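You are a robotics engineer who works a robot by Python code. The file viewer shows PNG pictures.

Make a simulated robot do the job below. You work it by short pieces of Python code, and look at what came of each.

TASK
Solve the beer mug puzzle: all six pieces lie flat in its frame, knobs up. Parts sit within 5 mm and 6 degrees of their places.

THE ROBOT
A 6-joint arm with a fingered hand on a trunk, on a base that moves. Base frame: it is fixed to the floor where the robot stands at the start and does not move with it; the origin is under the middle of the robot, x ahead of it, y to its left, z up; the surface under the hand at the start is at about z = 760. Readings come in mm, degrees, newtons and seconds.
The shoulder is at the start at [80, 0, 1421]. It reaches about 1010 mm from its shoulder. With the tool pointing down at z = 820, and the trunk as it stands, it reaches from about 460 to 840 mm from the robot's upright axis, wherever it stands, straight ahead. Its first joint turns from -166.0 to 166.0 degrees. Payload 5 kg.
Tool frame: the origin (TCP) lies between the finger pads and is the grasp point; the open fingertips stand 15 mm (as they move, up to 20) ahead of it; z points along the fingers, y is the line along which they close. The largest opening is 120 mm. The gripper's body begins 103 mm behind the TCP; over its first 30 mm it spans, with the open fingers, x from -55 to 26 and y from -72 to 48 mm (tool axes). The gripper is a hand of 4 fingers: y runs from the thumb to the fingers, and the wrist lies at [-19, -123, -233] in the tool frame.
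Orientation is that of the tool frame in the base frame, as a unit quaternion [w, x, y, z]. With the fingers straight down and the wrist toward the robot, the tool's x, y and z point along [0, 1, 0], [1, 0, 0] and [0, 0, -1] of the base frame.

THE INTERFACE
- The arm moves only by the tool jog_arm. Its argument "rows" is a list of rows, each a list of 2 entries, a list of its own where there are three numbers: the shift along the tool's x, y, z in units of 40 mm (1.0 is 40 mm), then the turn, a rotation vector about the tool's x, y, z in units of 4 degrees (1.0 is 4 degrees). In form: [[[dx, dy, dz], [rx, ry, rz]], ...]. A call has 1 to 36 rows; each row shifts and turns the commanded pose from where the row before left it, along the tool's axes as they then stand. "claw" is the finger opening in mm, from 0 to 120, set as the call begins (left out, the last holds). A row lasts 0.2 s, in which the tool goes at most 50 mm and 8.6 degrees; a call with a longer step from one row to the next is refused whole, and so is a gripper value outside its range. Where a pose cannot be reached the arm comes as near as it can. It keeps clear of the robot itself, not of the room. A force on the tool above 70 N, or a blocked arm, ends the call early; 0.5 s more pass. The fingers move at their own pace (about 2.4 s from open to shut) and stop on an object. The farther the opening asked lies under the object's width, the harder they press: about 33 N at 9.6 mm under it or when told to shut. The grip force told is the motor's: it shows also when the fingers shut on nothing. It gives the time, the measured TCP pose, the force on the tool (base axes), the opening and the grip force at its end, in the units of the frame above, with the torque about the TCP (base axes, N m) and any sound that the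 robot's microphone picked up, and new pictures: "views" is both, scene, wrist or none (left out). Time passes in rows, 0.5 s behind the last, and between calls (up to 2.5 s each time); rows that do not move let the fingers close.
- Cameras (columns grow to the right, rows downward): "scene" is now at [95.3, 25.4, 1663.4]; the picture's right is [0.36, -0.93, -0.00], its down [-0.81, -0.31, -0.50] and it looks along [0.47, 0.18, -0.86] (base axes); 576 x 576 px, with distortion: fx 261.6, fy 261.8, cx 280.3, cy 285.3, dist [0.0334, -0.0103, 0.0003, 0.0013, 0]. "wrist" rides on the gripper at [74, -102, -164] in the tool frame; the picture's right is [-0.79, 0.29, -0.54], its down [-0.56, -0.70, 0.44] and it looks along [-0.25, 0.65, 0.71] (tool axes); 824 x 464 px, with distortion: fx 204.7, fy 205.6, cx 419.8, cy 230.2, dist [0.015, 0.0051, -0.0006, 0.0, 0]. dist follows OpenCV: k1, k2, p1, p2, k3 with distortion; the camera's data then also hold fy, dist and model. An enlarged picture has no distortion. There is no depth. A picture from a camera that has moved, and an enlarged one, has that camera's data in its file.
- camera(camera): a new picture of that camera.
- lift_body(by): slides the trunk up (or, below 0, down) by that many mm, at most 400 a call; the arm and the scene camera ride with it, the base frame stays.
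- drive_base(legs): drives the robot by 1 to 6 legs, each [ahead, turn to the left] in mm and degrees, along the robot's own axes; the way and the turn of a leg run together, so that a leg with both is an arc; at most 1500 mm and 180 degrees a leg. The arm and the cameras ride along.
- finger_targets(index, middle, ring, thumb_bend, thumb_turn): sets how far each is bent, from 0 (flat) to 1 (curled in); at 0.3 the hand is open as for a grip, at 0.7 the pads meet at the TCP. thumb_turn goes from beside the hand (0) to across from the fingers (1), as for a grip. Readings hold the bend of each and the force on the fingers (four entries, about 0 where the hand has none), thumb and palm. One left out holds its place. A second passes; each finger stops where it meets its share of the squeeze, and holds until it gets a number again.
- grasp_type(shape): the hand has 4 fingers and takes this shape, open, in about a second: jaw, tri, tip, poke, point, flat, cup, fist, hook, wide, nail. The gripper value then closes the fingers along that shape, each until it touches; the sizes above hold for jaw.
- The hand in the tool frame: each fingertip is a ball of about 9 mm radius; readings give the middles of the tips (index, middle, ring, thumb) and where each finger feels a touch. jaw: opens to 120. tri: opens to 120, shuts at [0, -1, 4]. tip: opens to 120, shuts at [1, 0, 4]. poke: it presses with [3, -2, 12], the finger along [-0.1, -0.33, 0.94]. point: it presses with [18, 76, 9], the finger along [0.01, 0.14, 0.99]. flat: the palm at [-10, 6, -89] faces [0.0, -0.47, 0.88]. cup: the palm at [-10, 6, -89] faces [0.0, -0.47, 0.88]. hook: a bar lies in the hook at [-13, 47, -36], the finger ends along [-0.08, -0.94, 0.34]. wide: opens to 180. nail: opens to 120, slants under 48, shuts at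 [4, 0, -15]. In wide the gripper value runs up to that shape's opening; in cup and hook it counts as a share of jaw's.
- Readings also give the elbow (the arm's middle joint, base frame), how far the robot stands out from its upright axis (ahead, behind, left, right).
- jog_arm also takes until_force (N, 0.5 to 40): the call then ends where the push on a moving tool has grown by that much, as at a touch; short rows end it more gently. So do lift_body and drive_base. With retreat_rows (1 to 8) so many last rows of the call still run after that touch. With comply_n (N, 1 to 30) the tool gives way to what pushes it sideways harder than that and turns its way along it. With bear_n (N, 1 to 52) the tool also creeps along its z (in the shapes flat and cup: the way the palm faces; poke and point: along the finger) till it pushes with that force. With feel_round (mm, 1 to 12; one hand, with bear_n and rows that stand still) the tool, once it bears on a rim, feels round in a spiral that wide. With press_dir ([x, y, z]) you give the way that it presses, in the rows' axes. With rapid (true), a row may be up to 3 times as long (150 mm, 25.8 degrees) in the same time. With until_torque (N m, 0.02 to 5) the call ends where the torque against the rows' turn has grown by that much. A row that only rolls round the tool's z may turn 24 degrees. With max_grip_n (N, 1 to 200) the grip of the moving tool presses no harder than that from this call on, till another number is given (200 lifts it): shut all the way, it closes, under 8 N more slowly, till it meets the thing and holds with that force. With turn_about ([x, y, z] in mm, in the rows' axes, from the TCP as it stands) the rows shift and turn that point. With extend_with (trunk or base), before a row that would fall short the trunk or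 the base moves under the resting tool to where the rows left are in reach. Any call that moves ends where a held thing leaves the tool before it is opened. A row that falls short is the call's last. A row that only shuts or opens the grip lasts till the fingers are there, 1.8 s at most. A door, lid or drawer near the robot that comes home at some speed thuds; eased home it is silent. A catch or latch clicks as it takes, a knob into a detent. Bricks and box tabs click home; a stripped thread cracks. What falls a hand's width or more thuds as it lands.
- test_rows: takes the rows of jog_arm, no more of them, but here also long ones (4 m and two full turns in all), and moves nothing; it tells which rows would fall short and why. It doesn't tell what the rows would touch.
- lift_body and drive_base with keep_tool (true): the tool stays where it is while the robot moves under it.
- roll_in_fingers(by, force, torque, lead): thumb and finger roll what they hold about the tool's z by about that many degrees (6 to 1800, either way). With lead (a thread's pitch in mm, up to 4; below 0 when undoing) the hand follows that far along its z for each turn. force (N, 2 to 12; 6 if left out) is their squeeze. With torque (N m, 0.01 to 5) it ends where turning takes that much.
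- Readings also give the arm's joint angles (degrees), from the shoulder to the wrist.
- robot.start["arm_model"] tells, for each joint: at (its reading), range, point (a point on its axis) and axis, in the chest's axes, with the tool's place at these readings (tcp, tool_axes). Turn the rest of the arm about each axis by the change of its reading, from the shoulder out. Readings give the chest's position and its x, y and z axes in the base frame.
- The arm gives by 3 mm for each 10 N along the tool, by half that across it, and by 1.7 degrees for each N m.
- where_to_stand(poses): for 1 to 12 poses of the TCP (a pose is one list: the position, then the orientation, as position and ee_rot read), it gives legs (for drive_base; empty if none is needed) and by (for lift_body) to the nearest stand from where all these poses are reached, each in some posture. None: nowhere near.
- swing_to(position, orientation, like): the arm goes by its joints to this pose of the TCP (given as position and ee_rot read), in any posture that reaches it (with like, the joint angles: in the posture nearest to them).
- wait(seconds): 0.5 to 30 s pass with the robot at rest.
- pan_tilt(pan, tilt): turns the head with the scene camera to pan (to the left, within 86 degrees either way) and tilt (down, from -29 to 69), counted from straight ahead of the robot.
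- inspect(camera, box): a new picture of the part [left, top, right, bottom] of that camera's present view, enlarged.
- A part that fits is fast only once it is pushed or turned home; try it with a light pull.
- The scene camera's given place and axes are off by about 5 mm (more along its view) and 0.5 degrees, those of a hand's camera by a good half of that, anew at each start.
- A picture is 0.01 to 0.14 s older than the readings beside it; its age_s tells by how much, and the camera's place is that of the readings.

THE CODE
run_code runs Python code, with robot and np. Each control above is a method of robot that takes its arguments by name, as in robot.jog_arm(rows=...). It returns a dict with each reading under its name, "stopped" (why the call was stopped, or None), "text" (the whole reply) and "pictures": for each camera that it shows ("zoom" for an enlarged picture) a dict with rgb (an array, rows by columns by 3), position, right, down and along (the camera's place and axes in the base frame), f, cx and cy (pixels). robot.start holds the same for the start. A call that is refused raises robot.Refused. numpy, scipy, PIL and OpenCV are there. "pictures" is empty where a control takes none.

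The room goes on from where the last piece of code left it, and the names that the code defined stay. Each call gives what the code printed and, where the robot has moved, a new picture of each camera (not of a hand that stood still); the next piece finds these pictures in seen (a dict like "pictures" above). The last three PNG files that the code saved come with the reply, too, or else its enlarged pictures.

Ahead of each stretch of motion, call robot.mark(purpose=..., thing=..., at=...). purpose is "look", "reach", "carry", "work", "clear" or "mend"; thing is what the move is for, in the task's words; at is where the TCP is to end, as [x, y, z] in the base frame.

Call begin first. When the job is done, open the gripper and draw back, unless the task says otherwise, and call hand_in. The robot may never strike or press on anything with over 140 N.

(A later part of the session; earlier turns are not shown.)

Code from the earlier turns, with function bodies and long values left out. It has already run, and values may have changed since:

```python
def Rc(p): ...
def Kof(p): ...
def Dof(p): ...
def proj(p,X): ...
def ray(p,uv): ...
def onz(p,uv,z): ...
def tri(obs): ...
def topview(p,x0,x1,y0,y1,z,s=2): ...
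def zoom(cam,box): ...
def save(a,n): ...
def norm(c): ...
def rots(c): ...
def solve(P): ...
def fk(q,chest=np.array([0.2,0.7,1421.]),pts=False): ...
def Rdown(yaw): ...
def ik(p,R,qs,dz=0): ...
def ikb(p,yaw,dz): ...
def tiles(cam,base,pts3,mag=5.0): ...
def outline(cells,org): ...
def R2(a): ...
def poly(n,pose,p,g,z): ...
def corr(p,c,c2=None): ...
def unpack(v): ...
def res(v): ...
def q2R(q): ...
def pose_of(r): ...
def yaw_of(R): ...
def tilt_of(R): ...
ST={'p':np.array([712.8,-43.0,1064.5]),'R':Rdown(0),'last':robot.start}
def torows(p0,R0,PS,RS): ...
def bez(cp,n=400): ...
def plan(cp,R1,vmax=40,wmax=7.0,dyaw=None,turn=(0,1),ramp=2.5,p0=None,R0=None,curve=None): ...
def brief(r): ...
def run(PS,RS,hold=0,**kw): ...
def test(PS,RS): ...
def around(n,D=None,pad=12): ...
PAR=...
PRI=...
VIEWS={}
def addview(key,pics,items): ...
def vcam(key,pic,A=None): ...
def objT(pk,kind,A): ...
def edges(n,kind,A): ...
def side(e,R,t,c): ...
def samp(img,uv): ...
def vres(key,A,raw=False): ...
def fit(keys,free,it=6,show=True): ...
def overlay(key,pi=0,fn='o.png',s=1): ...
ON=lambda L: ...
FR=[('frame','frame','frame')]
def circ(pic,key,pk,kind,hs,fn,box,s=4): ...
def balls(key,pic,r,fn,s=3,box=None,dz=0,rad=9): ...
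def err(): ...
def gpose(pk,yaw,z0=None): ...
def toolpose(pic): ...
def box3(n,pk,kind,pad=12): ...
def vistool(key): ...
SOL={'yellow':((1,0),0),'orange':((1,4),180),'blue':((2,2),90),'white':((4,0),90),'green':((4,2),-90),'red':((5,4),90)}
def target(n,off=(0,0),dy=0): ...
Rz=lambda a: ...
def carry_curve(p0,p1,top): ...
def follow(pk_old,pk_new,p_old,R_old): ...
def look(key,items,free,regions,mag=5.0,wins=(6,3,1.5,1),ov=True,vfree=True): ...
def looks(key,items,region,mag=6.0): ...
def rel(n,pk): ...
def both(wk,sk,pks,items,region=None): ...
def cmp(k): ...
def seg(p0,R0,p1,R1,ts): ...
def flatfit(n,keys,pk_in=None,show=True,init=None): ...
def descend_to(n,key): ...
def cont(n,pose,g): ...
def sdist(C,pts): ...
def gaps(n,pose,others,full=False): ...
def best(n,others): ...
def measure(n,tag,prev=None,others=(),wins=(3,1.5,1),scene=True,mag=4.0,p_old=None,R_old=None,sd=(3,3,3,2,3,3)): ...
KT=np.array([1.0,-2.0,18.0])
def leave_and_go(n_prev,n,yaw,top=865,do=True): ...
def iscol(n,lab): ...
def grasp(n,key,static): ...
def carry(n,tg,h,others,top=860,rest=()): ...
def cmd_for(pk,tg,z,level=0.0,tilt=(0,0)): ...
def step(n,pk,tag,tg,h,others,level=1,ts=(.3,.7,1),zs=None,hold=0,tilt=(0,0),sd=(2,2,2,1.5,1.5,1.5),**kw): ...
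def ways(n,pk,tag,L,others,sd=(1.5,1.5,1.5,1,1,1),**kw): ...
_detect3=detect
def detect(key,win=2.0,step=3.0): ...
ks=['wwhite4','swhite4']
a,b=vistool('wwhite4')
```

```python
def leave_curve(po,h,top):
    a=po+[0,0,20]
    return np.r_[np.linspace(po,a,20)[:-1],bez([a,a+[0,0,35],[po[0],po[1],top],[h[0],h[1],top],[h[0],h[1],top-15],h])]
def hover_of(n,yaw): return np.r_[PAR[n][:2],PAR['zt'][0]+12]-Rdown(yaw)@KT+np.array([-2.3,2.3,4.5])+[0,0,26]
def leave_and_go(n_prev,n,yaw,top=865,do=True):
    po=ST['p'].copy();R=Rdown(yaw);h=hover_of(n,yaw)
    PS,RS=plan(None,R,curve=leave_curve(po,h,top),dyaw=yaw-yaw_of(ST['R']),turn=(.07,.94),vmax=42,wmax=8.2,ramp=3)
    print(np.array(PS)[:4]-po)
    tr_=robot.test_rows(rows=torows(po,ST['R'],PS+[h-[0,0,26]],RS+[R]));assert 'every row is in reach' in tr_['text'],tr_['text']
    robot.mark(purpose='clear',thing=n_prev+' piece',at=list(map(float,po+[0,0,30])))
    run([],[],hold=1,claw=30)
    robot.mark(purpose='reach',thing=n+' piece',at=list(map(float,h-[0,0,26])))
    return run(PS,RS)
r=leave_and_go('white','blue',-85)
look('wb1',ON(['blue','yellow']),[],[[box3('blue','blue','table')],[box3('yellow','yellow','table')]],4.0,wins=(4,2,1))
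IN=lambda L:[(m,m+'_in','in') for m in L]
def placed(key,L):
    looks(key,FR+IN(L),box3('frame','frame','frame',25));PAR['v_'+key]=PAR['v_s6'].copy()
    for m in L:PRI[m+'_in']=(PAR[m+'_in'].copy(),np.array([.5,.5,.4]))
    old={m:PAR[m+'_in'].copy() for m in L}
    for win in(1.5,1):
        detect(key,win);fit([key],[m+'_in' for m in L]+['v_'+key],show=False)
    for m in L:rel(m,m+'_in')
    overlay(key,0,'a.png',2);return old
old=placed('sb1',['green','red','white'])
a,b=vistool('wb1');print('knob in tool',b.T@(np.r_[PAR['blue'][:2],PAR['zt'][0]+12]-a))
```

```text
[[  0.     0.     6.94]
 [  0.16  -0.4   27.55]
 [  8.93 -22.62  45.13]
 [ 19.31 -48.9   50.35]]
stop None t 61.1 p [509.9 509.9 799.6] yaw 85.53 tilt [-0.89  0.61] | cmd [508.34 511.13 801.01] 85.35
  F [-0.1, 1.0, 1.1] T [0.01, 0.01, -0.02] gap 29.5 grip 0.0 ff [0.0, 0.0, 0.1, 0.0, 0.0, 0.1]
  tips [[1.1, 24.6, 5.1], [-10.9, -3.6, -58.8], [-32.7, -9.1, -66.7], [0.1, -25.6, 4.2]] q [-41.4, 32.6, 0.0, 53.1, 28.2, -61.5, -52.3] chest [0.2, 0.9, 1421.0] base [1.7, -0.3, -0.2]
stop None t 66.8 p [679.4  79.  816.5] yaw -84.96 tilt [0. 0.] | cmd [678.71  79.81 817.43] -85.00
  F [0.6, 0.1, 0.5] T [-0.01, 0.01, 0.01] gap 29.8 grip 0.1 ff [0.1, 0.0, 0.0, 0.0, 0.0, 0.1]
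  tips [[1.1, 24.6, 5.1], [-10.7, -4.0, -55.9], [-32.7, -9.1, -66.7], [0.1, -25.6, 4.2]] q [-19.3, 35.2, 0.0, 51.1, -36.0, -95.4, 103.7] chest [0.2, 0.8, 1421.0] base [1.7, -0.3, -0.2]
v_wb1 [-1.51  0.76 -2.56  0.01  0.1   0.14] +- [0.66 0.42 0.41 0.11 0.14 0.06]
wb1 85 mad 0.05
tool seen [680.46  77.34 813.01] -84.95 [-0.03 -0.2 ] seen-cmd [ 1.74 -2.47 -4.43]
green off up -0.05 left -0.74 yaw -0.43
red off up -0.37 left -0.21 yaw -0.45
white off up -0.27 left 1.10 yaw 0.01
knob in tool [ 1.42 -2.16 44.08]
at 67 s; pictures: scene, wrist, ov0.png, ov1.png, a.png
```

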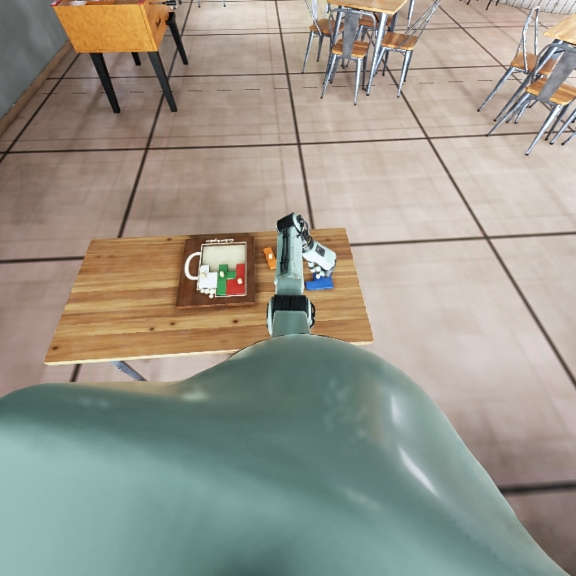

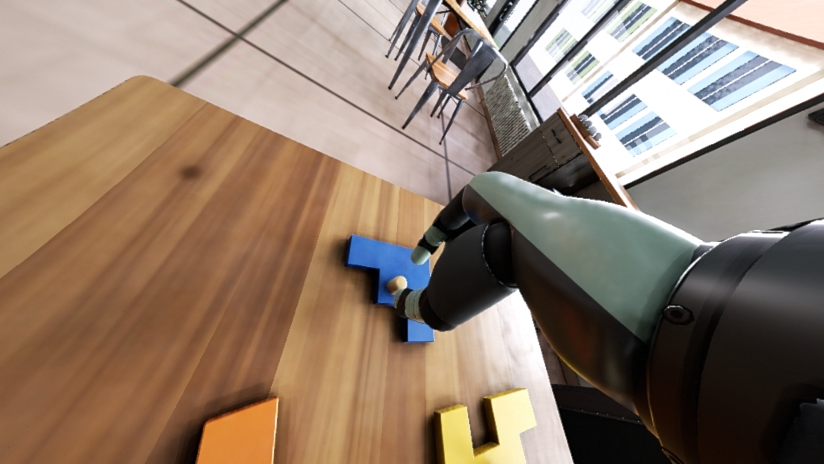

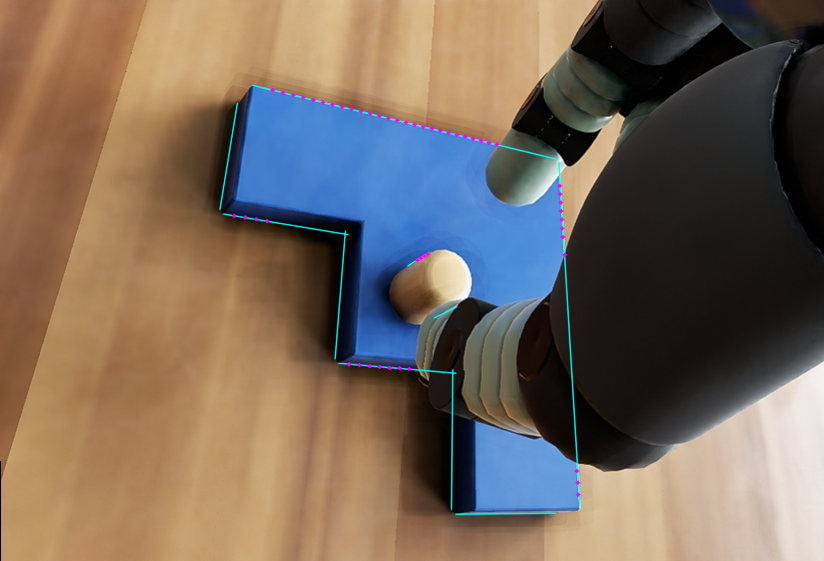

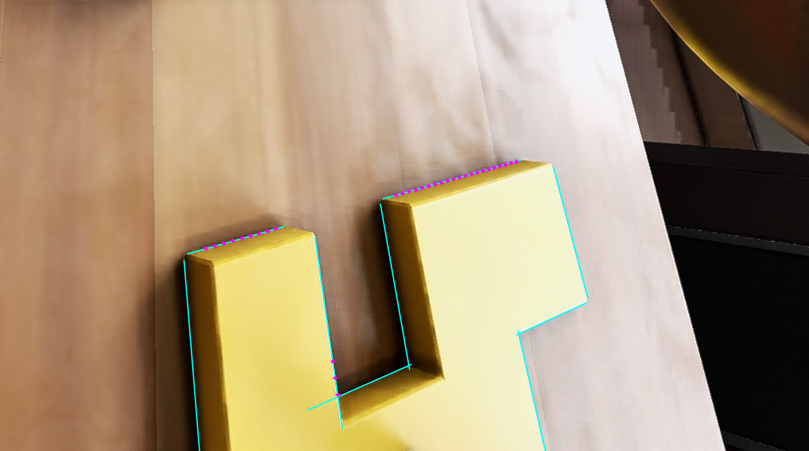

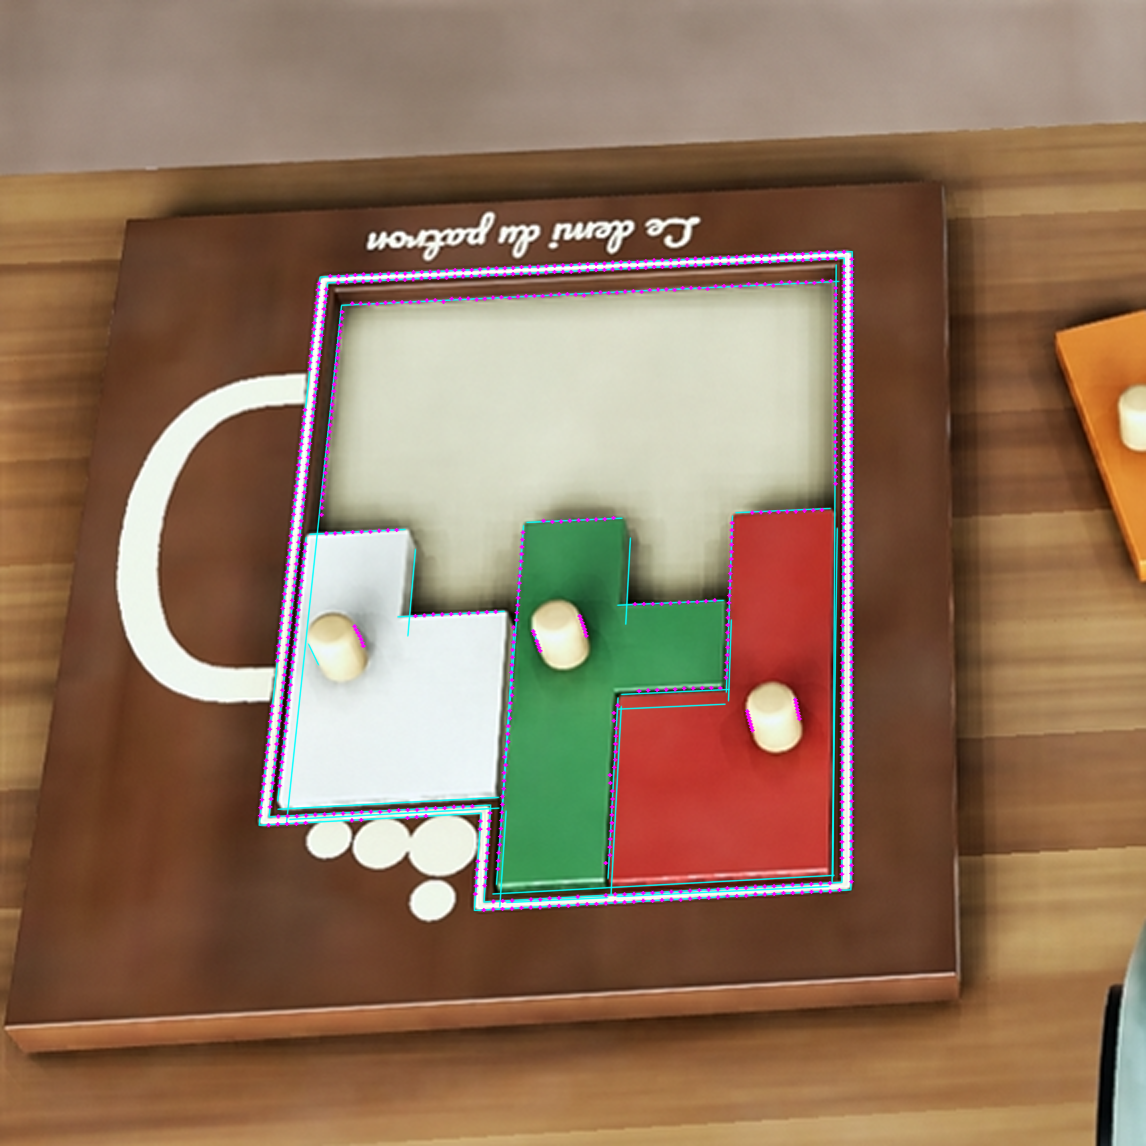

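```python
for m in old:PAR[m+'_in']=(2*old[m]+PAR[m+'_in'])/3
_iscol2=iscol
def iscol(n,lab):
    L,a,b=lab[...,0],lab[...,1],lab[...,2];h=np.degrees(np.arctan2(b,a))%360;c=np.hypot(a,b)
    if n=='blue':return (h>245)&(h<315)&(c>np.minimum(18,.6*L+3))
    if n=='yellow':return (h>76)&(h<115)&(c>np.minimum(30,.75*L+2))
    if n=='orange':return (h>42)&(h<88)&(c>np.minimum(42,1.05*L+2))
    return _iscol2(n,lab)
grasp('blue','wb1',(ON(['yellow']),[box3('yellow','yellow','table')]))
```

```text
shift [  0.5    0.18 -26.07]
stop None t 68.0 p [680.3  79.  790.5] yaw -84.96 tilt [0. 0.] | cmd [679.21  79.99 791.36] -85.00
  F [-0.3, 0.6, -0.4] T [0.01, -0.01, -0.01] gap 29.8 grip 0.0 ff [0.0, 0.0, 0.1, 0.0, 0.0, 0.1]
  tips [[1.1, 24.6, 5.1], [-10.7, -4.0, -55.9], [-32.7, -9.1, -66.7], [0.1, -25.6, 4.2]] q [-19.3, 36.8, 0.0, 43.5, -35.8, -90.6, 107.2] chest [0.2, 0.8, 1421.0] base [1.7, -0.3, -0.2]
stop None t 69.5 p [680.1  78.9 790.4] yaw -84.96 tilt [0. 0.] | cmd [679.21  79.99 791.36] -85.00
  F [-0.5, -0.6, -0.6] T [-0.01, 0.02, 0.0] gap 10.8 grip 11.7 ff [10.5, 0.1, 0.0, 0.0, 10.6, 0.0]
  tips [[1.9, 14.4, 4.8], [-11.5, -3.1, -62.1], [-32.7, -8.1, -70.1], [-0.4, -14.6, 3.4]] q [-19.3, 36.8, 0.0, 43.5, -35.8, -90.6, 107.2] chest [0.2, 0.8, 1421.0] base [1.7, -0.3, -0.2]
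[[0.0, 7.7, 5.4], None, None, [-0.8, -7.3, 4.4]]
blue_t [681.4   77.59  27.65] +- [0.38 0.31 0.19]
v_wblueg [-0.4  -0.43 -1.9   0.07 -0.06 -0.08] +- [0.85 0.68 0.37 0.13 0.15 0.13]
wblueg 85 mad 0.02
tool seen [681.67  77.53 786.18] -84.88 [ 0.03 -0.18] seen-cmd [ 2.46 -2.45 -5.18]
[681.83  79.59  27.27] knob in tool [-0.31 -0.08 17.24]
at 70 s; pictures: scene, wrist, a.png
```

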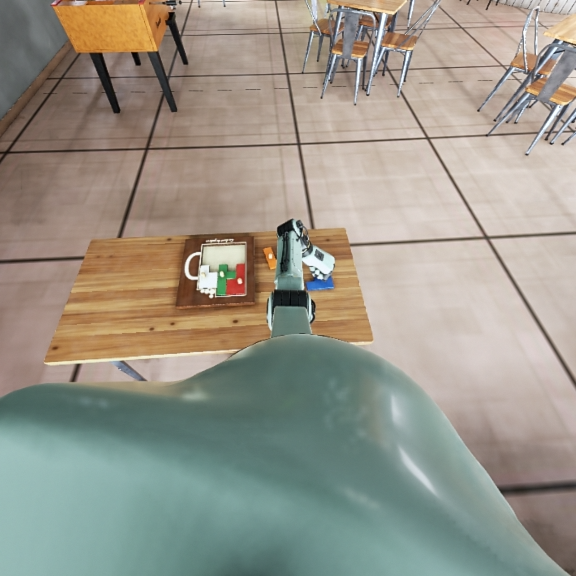

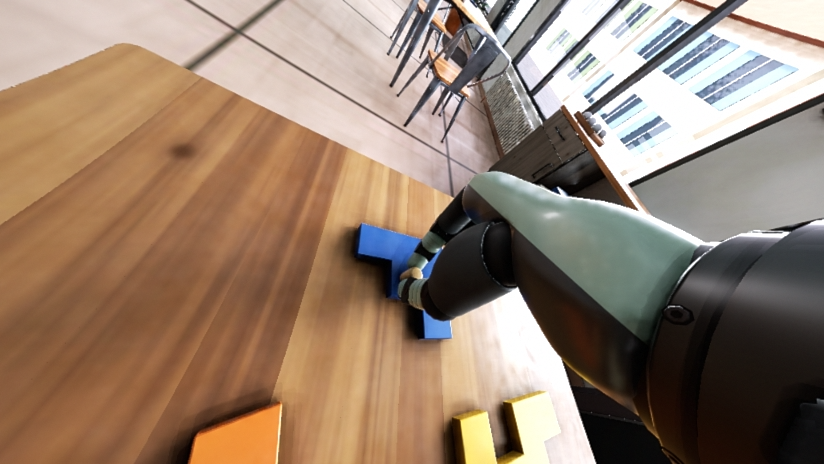

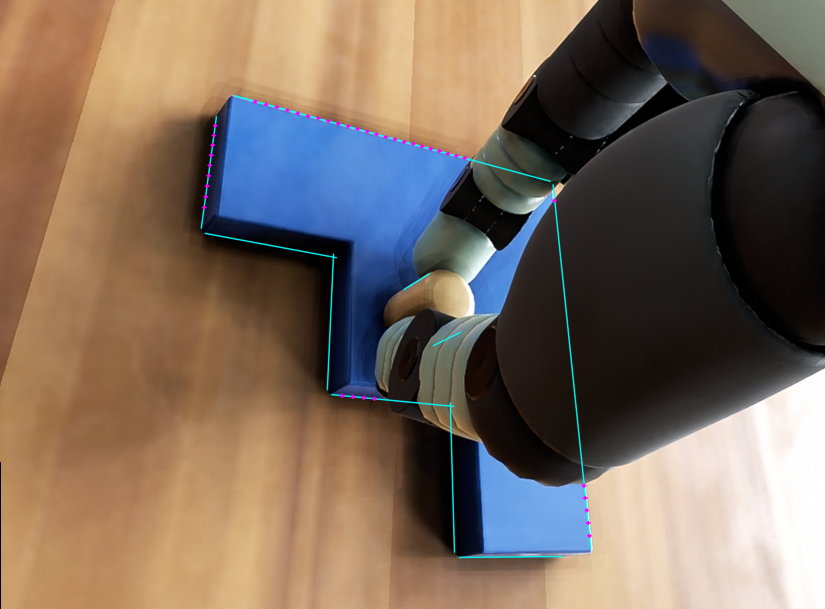

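```python
EOFF=np.array([2.0,-2.2,0])
def carry(n,tg,h,others,top=860,rest=(),tilt=(0,0)):
    po,Ro=ST['p'].copy(),ST['R'].copy()
    pc,Rcm,dy=cmd_for(n+'1',tg,PAR['zb'][0]+h,tilt=tilt);pc=pc+Rz(dy)@EOFF-EOFF
    if n=='orange' and dy<0: dy+=360
    PS,RS=plan(None,Rcm,curve=carry_curve(po,pc,top),dyaw=dy,turn=(.08,.86),vmax=36,wmax=7.5,ramp=3)
    R0,t0=objT(n+'1','free',PAR);worst=99
    kn=[(PAR[m+'_in'][:2],PAR['zb'][0]+32) for m in others]+[(PAR[m][:2],PAR['zt'][0]+32) for m in rest]
    for p,R in zip(PS,RS):
        Rd=R@Ro.T;t=p+EOFF+Rd@(t0-po-EOFF);M=Rd@R0;C=cont(n,[t[0],t[1],np.degrees(np.arctan2(M[1,0],M[0,0]))],.5)
        for xy,zt_ in kn: worst=min(worst,max(-sdist(C,[xy-PAR['frame'][:2]])[0]-8,t[2]-zt_))
    print('rows',len(PS),'turn %.1f'%dy,'least room to a knob %.1f'%worst)
    assert worst>7
    tr_=robot.test_rows(rows=torows(po,Ro,PS,RS));assert 'every row is in reach' in tr_['text'],tr_['text']
    robot.mark(purpose='carry',thing=n+' piece',at=[float(pc[0]),float(pc[1]),float(pc[2]-h)])
    r=run(PS,RS);print(r.get('touch'))
    measure(n,'2',n+'1',others=others,wins=(6,3,1.5,1),p_old=po,R_old=Ro,sd=(5,5,5,3,4,4))
    overlay('s'+n+'2',0,'b.png',2)
carry('blue',target('blue',(3,-1.5)),23,['green','red','white'],rest=['yellow','orange'])
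```

```text
rows 18 turn 87.3 least room to a knob 20.8
stop None t 73.6 p [606.7 471.7 823.8] yaw 2.11 tilt [-0.24  0.08] | cmd [606.56 473.09 826.26] 2.28
  F [-1.1, -0.5, -1.0] T [0.0, 0.02, 0.01] gap 10.8 grip 12.1 ff [11.1, 0.0, 0.0, 0.1, 11.3, 0.0]
  tips [[1.9, 14.4, 4.8], [-10.2, -2.2, -69.5], [-32.9, -4.6, -78.5], [-0.2, -13.7, 3.1]] q [-47.9, 35.2, 0.0, 52.5, -28.9, -63.3, 53.1] chest [0.2, 1.1, 1421.0] base [1.7, -0.3, -0.2]
[[-0.6, 8.8, 5.3], None, None, [-0.3, -7.2, 4.4]]
blue2 [607.69 470.73 114.66 791.6    0.67   2.71] +- [0.23 0.11 0.19 0.34 0.26 0.29]
v_wblue2 [ 0.76  0.11 -1.09  0.06  0.08  0.02] +- [0.32 0.23 0.09 0.05 0.07 0.03]
wblue2 552 mad 0.06
tool seen [608.48 470.62 820.57] 2.27 [-0.17  0.15] seen-cmd [ 1.91 -2.48 -5.69]
blue2 [607.6  470.74 114.58 791.67   0.57   2.62] +- [0.16 0.08 0.14 0.24 0.26 0.23]
v_sblue2 [ 0.34 -0.1   0.7   0.01 -0.02  0.02] +- [1.17 1.04 0.75 0.05 0.06 0.05]
v_wblue2 [ 0.7   0.16 -1.11  0.07  0.09  0.01] +- [0.31 0.22 0.09 0.05 0.07 0.03]
sblue2 427 mad 0.10
wblue2 552 mad 0.06
blue off up 1.80 left -1.31 yaw -0.35 h 22.84 tilt [0.57 2.62] corners h 19.3..24.4
at 74 s; pictures: scene, wrist, ov0.png, b.png
```

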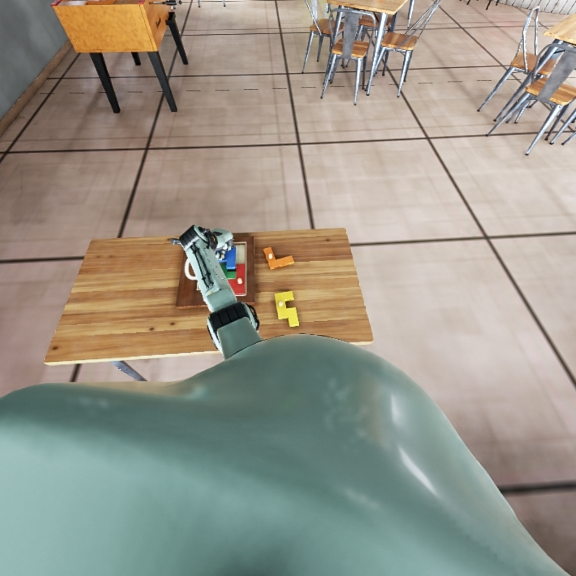

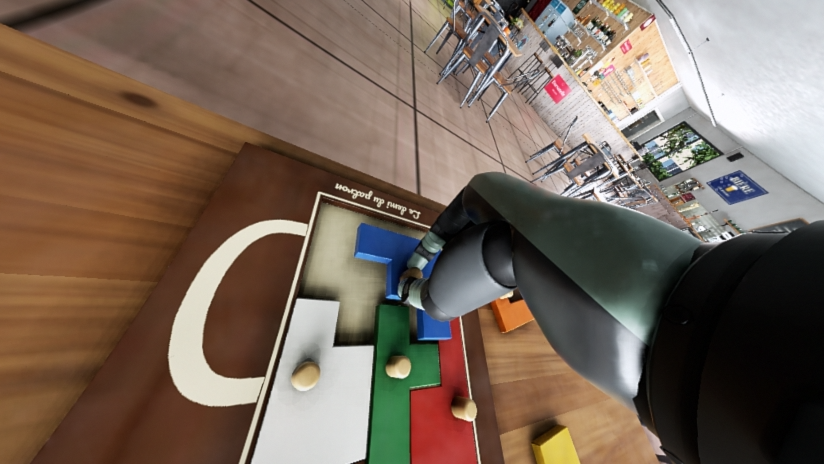

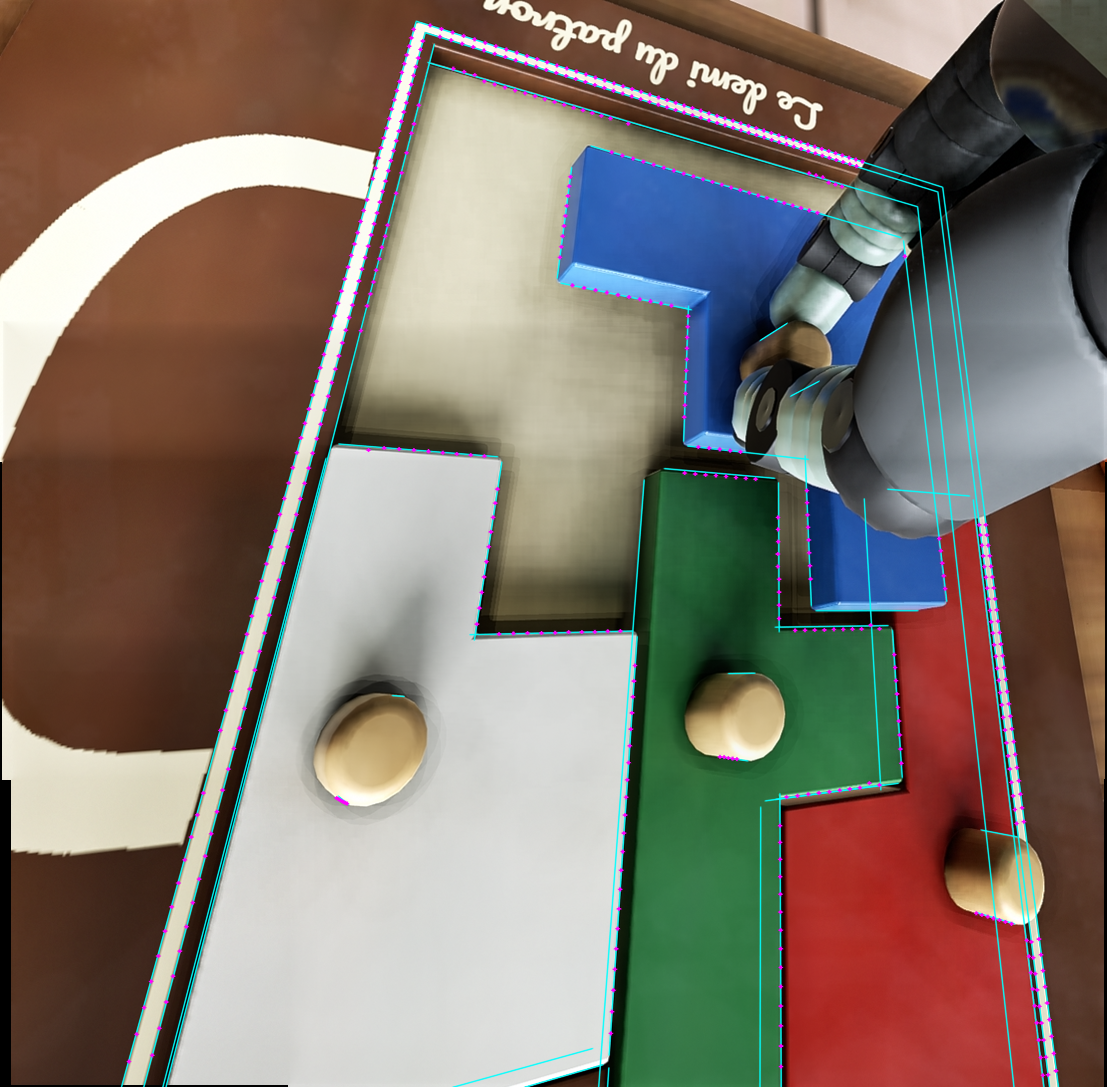

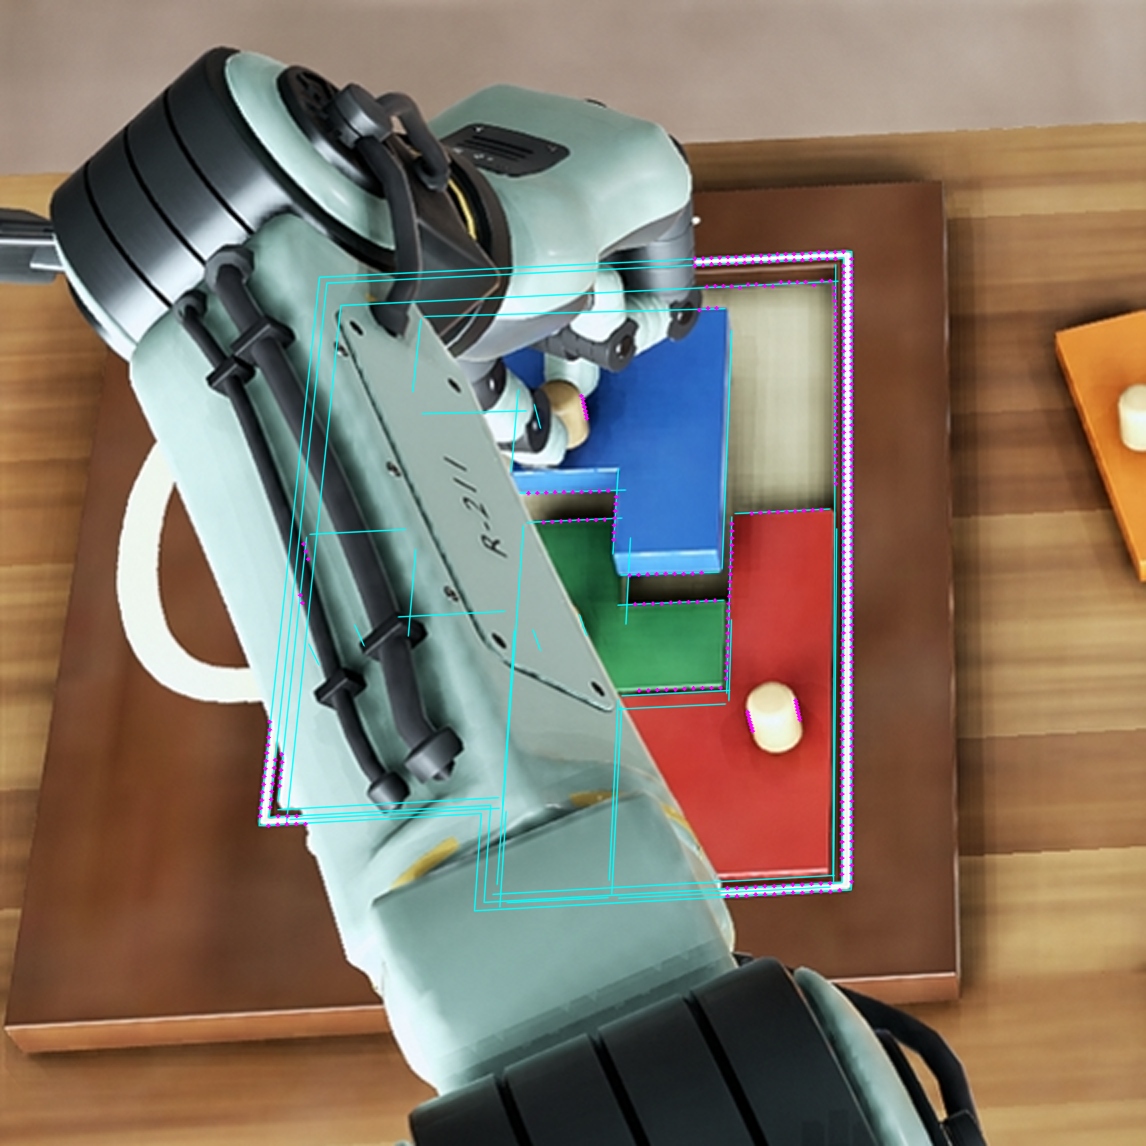

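```python
OT=['green','red','white']
step('blue','blue2','3',target('blue',(3,-1.3),-.2),12.2,OT,ts=(.25,.6,.9,1,1),zs=(.1,.32,.6,.86,1),tilt=(-3.5,0))
def edgeh(n,pk,pts):
    R,t=objT(pk,'free',PAR);k=SOL[n][1]
    for nm,(u,v) in pts.items():
        X=R@np.r_[R2(-k)@[u,v],0]+t;l=R2(-PAR['frame'][2])@(X[:2]-target(n)[:2])-[u,v];print('  ',nm,'off',l,'h %.1f'%(X[2]-PAR['zb'][0]))
BP={'foot left top':(-18,-18.5),'foot left end':(-53.5,-18.5),'foot right top':(-18,-53.5),'foot right end':(-53.5,-53.5),'tip':(53.5,53.5)}
edgeh('blue','blue3',BP)
```

```text
move [ -1.39   2.76 -11.03] turn 0.15
stop None t 74.9 p [605.1 474.5 812.5] yaw 2.81 tilt [-3.63 -4.14] | cmd [605.18 475.85 815.23] 2.62
  F [0.2, 0.2, -0.9] T [0.0, 0.01, 0.0] gap 10.8 grip 12.2 ff [11.1, 0.1, 0.1, 0.0, 11.3, 0.0]
  tips [[1.9, 14.4, 4.8], [-10.2, -2.2, -69.5], [-32.9, -4.6, -78.5], [-0.2, -13.7, 3.1]] q [-50.2, 36.0, 0.0, 47.7, -36.5, -61.0, 57.9] chest [0.2, 1.0, 1421.0] base [1.7, -0.3, -0.2]
[[0.4, 9.2, 5.0], None, None, [0.1, -7.1, 3.9]]
blue3 [608.2  471.87 114.99 780.83  -2.62  -1.48] +- [0.27 0.17 0.22 0.33 0.27 0.29]
v_wblue3 [-0.62  0.3  -0.13  0.07 -0.03  0.02] +- [0.26 0.21 0.08 0.05 0.06 0.03]
wblue3 545 mad 0.05
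tool seen [606.88 473.45 809.73] 2.75 [-3.61 -4.09] seen-cmd [ 1.7 -2.4 -5.5]
blue3 [608.22 471.79 114.72 780.81  -3.08  -1.98] +- [0.19 0.15 0.24 0.24 0.36 0.3 ]
v_sblue3 [ 0.28  0.    0.71  0.01 -0.01 -0.01] +- [1.2  1.09 0.89 0.06 0.07 0.07]
v_wblue3 [-0.61  0.32 -0.14  0.08 -0.04  0.02] +- [0.26 0.21 0.08 0.05 0.06 0.03]
sblue3 456 mad 0.09
wblue3 544 mad 0.06
blue off up 2.80 left -0.63 yaw -0.20 h 11.97 tilt [-3.08 -1.98] corners h 8.7..15.9
{'wall': 34.01, 'green': 0.31, 'red': 1.2, 'white': 38.54}
   foot left top off [ 2.73 -0.53] h 13.0
   foot left end off [ 2.74 -0.42] h 12.7
   foot right top off [ 2.6  -0.46] h 15.2
   foot right end off [ 2.6  -0.35] h 14.9
   tip off [ 3.   -0.91] h 9.1
at 75 s; pictures: scene, wrist, ov0.png
```

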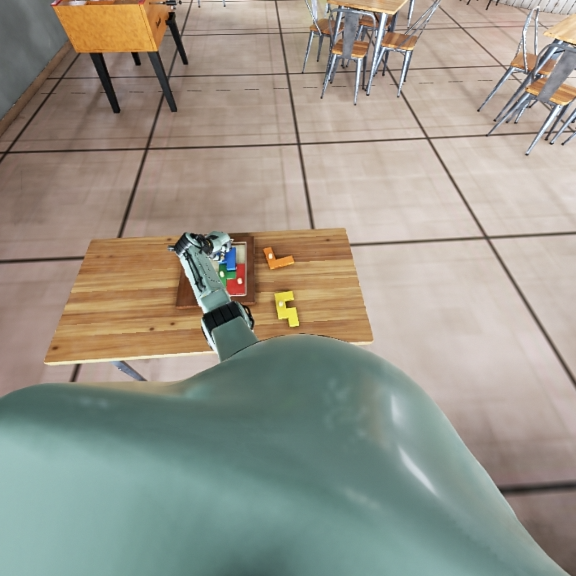

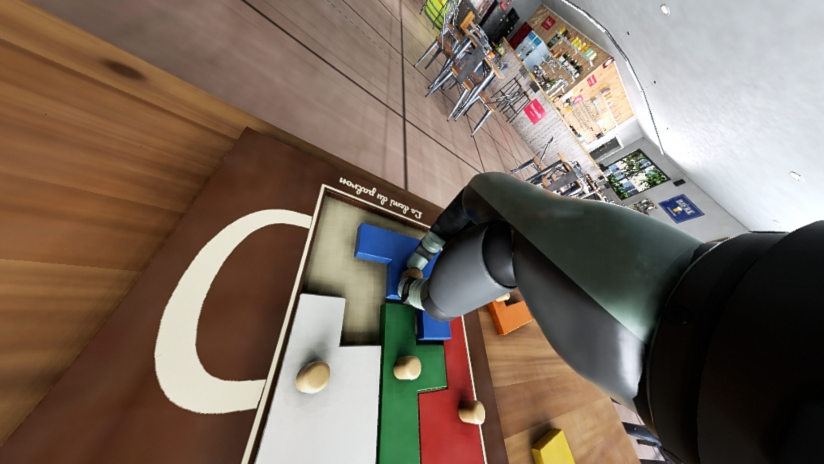

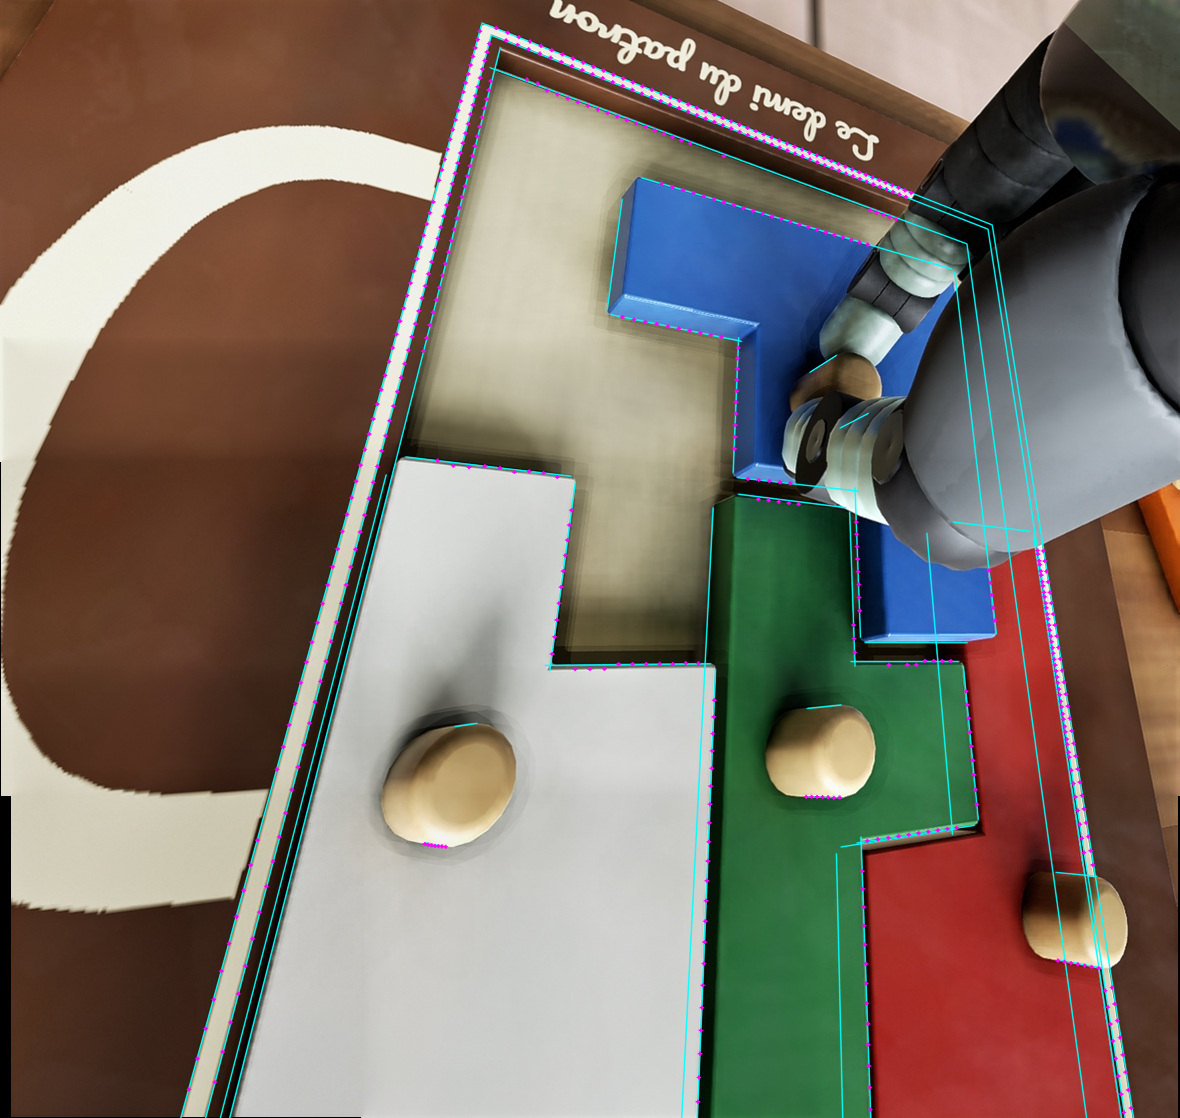

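```python
ways('blue','blue3','4',[(2.8,-1.4,-.2,11.8,0),(2.8,-1.4,-.2,10.4,0),(2.8,-1.3,-.2,9.2,0),(2.6,-.4,-.2,8.8,0),(2.3,-.3,-.2,7,.15),(1.8,-.3,-.1,5,.45),(1.3,-.3,0,3,.8),(1.0,-.3,0,1.8,1)],OT,until_force=4)
edgeh('blue','blue4',BP)
```

```text
stop None t 76.9 p [605.2 472.6 804.2] yaw 2.77 tilt [-0.68 -2.2 ] | cmd [604.59 473.52 805.31] 2.66
  F [-0.4, -0.2, -0.5] T [0.03, -0.01, -0.03] gap 10.8 grip 12.2 ff [11.1, 0.0, 0.1, 0.0, 11.2, 0.0]
  tips [[1.9, 14.4, 4.8], [-10.2, -2.2, -69.5], [-32.9, -4.6, -78.5], [-0.2, -13.7, 3.1]] q [-48.8, 34.8, 0.0, 48.8, -32.7, -59.1, 56.8] chest [0.3, 1.1, 1421.0] base [1.7, -0.3, -0.2]
[[0.1, 9.4, 5.0], None, None, [-1.1, -6.4, 3.7]]
blue4 [606.98 470.79 115.14 771.    -0.09   0.46] +- [0.82 0.66 0.54 0.8  0.87 0.4 ]
v_wblue4 [ 0.39  0.23 -1.4   0.09  0.05 -0.06] +- [0.26 0.19 0.07 0.05 0.06 0.03]
wblue4 516 mad 0.07
tool seen [606.49 470.69 800.06] 2.69 [-0.64 -2.23] seen-cmd [ 1.9  -2.83 -5.25]
blue4 [607.02 470.74 115.03 770.96  -0.14   0.48] +- [0.48 0.17 0.28 0.49 0.52 0.26]
v_sblue4 [-0.1   0.01  0.47  0.02  0.02 -0.06] +- [1.19 1.07 0.87 0.06 0.07 0.07]
v_wblue4 [ 0.44  0.22 -1.39  0.09  0.04 -0.06] +- [0.25 0.19 0.07 0.05 0.06 0.03]
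sblue4 380 mad 0.08
wblue4 517 mad 0.07
blue off up 1.27 left -1.07 yaw 0.11 h 2.13 tilt [-0.14  0.48] corners h 1.6..2.6
blue off up 1.35 left -1.08 yaw 0.12 h 2.15 tilt [-0.05  0.53] corners h 1.5..2.6
green off up 0.27 left -0.92 yaw -0.46
red off up -0.65 left -0.48 yaw -0.74
white off up 0.04 left 0.90 yaw -0.02
{'wall': 35.54, 'green': 0.77, 'red': 1.02, 'white': 38.31}
   foot left top off [ 1.39 -1.11] h 2.2
   foot left end off [ 1.39 -1.19] h 2.6
   foot right top off [ 1.46 -1.11] h 2.1
   foot right end off [ 1.47 -1.19] h 2.4
   tip off [ 1.24 -0.96] h 1.9
at 77 s; pictures: scene, wrist, ov0.png
```

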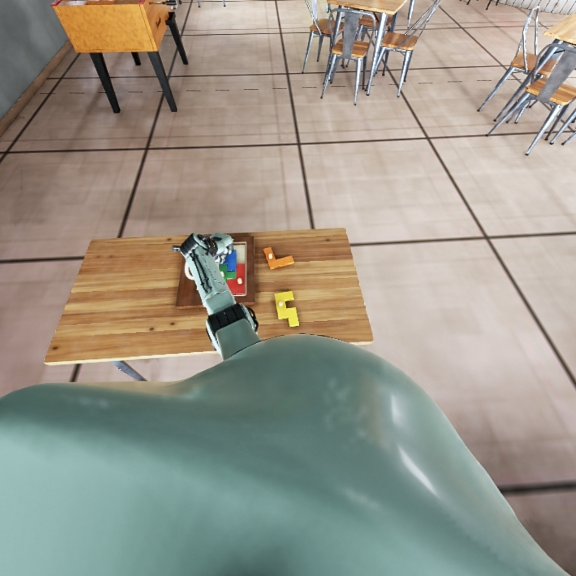

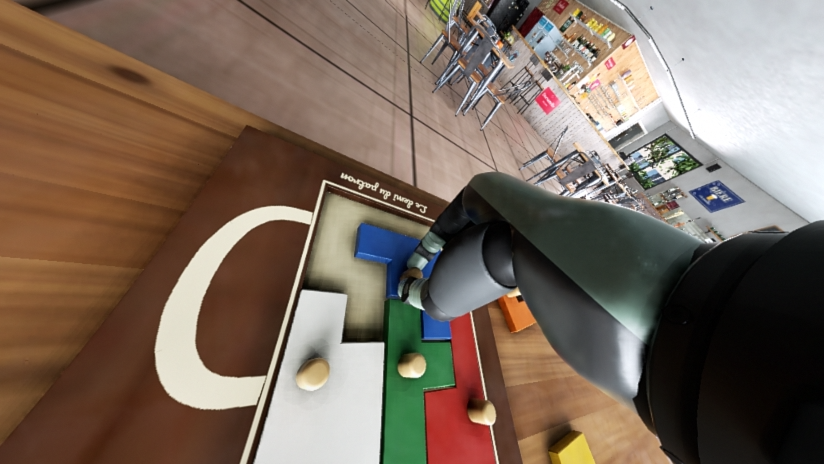

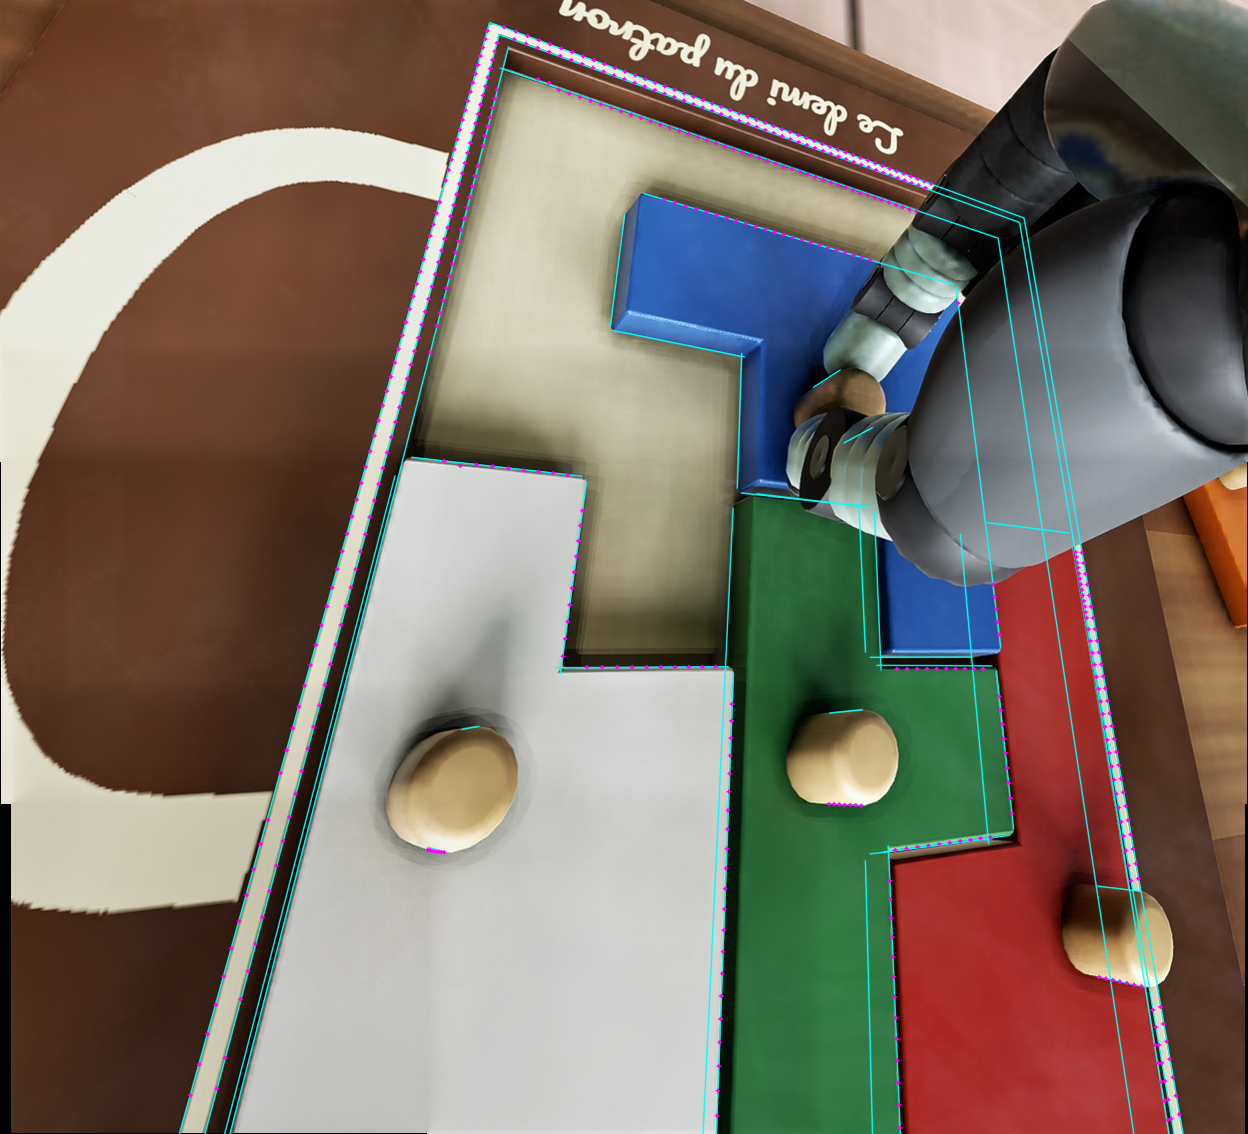

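```python
def detect(key,win=2.0,step=3.0):
    V=VIEWS[key];V['openb']=tuple(pk for m,pk,kd in V['items'] if kd=='in')
    _detect3(key,win,step);keep=[];F=cont('frame',PAR['frame'],-.5)
    for o in V['obs']:
        if o['id'][0]=='b' and o['kind'] in('free','in') and np.linalg.norm(PAR[o['pk']][:2]-PAR['frame'][:2])<140:
            R,t=objT(o['pk'],o['kind'],PAR)
            if t[2]<PAR['zb'][0]+8:
                e={e[0]:e for e in edges(o['n'],o['kind'],PAR)}[o['id']]
                cp=vcam(key,V['pics'][o['pi']]);X=onz(cp,o['uv'],t[2]+.5)[:,:2]+(R@e[3])[:2]*14-PAR['frame'][:2]
                ok=sdist(F,X)>2
                for m,pk,kd in V['items']:
                    if kd in('in','free') and pk!=o['pk']: ok&=sdist(cont(m,PAR[pk],.5),X)<-2
                if ok.sum()<3: continue
                o['uv'],o['d']=o['uv'][ok],o['d'][ok]
        keep.append(o)
    V['obs']=keep
ways('blue','blue4','5',[(.6,-.4,0,1.8,0),(-.2,.2,0,1.2,0),(-.2,.2,0,-.1,0)],OT,sd=(1,1,1,.7,.7,.7),max_grip_n=3)
flatfit('blue',['wblue5','sblue5'],init=PAR['blue5']);print(gaps('blue',PAR['blue_in'],OT))
best('orange',OT+['blue']);best('yellow',OT+['blue'])
```

```text
stop None t 78.0 p [602.3 473.1 801.8] yaw 2.77 tilt [-0.68 -2.2 ] | cmd [602.65 474.03 803.06] 2.54
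  F [-0.8, -0.4, 0.2] T [0.03, -0.02, 0.0] gap 10.5 grip 3.4 ff [3.5, 0.1, 0.0, 0.1, 3.2, 0.0]
  tips [[1.6, 15.0, 5.3], [-11.3, -4.3, -65.4], [-33.0, -6.3, -75.4], [0.8, -16.1, 3.8]] q [-49.0, 34.7, 0.0, 48.7, -32.8, -58.9, 57.1] chest [0.2, 1.0, 1421.0] base [1.7, -0.3, -0.2]
[[0.2, 7.7, 4.6], None, None, [0.2, -7.7, 3.7]]
blue5 [604.82 471.38 114.32 768.67  -0.25   0.17] +- [0.39 0.15 0.23 0.45 0.3  0.27]
v_wblue5 [-0.1  -1.21 -0.25 -0.1   0.08 -0.1 ] +- [0.25 0.2  0.08 0.05 0.06 0.03]
wblue5 541 mad 0.06
tool seen [604.63 471.4  798.42] 2.67 [-0.59 -2.03] seen-cmd [ 1.97 -2.63 -4.64]
blue5 [604.65 471.44 114.27 768.86  -0.23   0.19] +- [0.25 0.11 0.18 0.29 0.29 0.22]
v_sblue5 [ 0.08  0.34  1.04  0.03  0.   -0.02] +- [1.19 1.07 0.88 0.06 0.07 0.07]
v_wblue5 [-0.13 -1.21 -0.24 -0.1   0.08 -0.11] +- [0.25 0.19 0.08 0.05 0.06 0.03]
sblue5 406 mad 0.20
wblue5 540 mad 0.06
blue off up -0.58 left 0.56 yaw -0.65 h 0.03 tilt [-0.23  0.19] corners h -0.3..0.4
blue off up -0.68 left 0.64 yaw -0.64 h 0.08 tilt [-0.17  0.14] corners h -0.2..0.4
green off up 0.06 left -0.08 yaw 0.10
red off up -0.67 left -0.46 yaw -0.85
white off up -0.00 left 0.87 yaw 0.01
{'wall': 36.57, 'green': -0.42, 'red': 3.49, 'white': 36.52}
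blue off up -0.69 left 0.58 yaw -0.56
    wblue5f [(('t', 5), 6, 0.1), (('t', 6), 23, -0.06), (('b', 0), 10, -0.05), (('b', 1), 10, 0.01)]
    sblue5f [(('t', 3), 8, 0.18), (('t', 6), 3, 0.05), (('k', -1), 7, -0.06)]
{'wall': 36.6, 'green': -0.36, 'red': 3.36, 'white': 36.49}
best [-0.19  0.08 -0.01] {'wall': 1.07, 'green': 36.67, 'red': 1.23, 'white': 82.05, 'blue': 0.99}
best [-0.03  0.2  -0.19] {'wall': 0.62, 'green': 1.38, 'red': 52.98, 'white': 0.79, 'blue': 0.63}
at 78 s; pictures: scene, wrist, ov0.png
```

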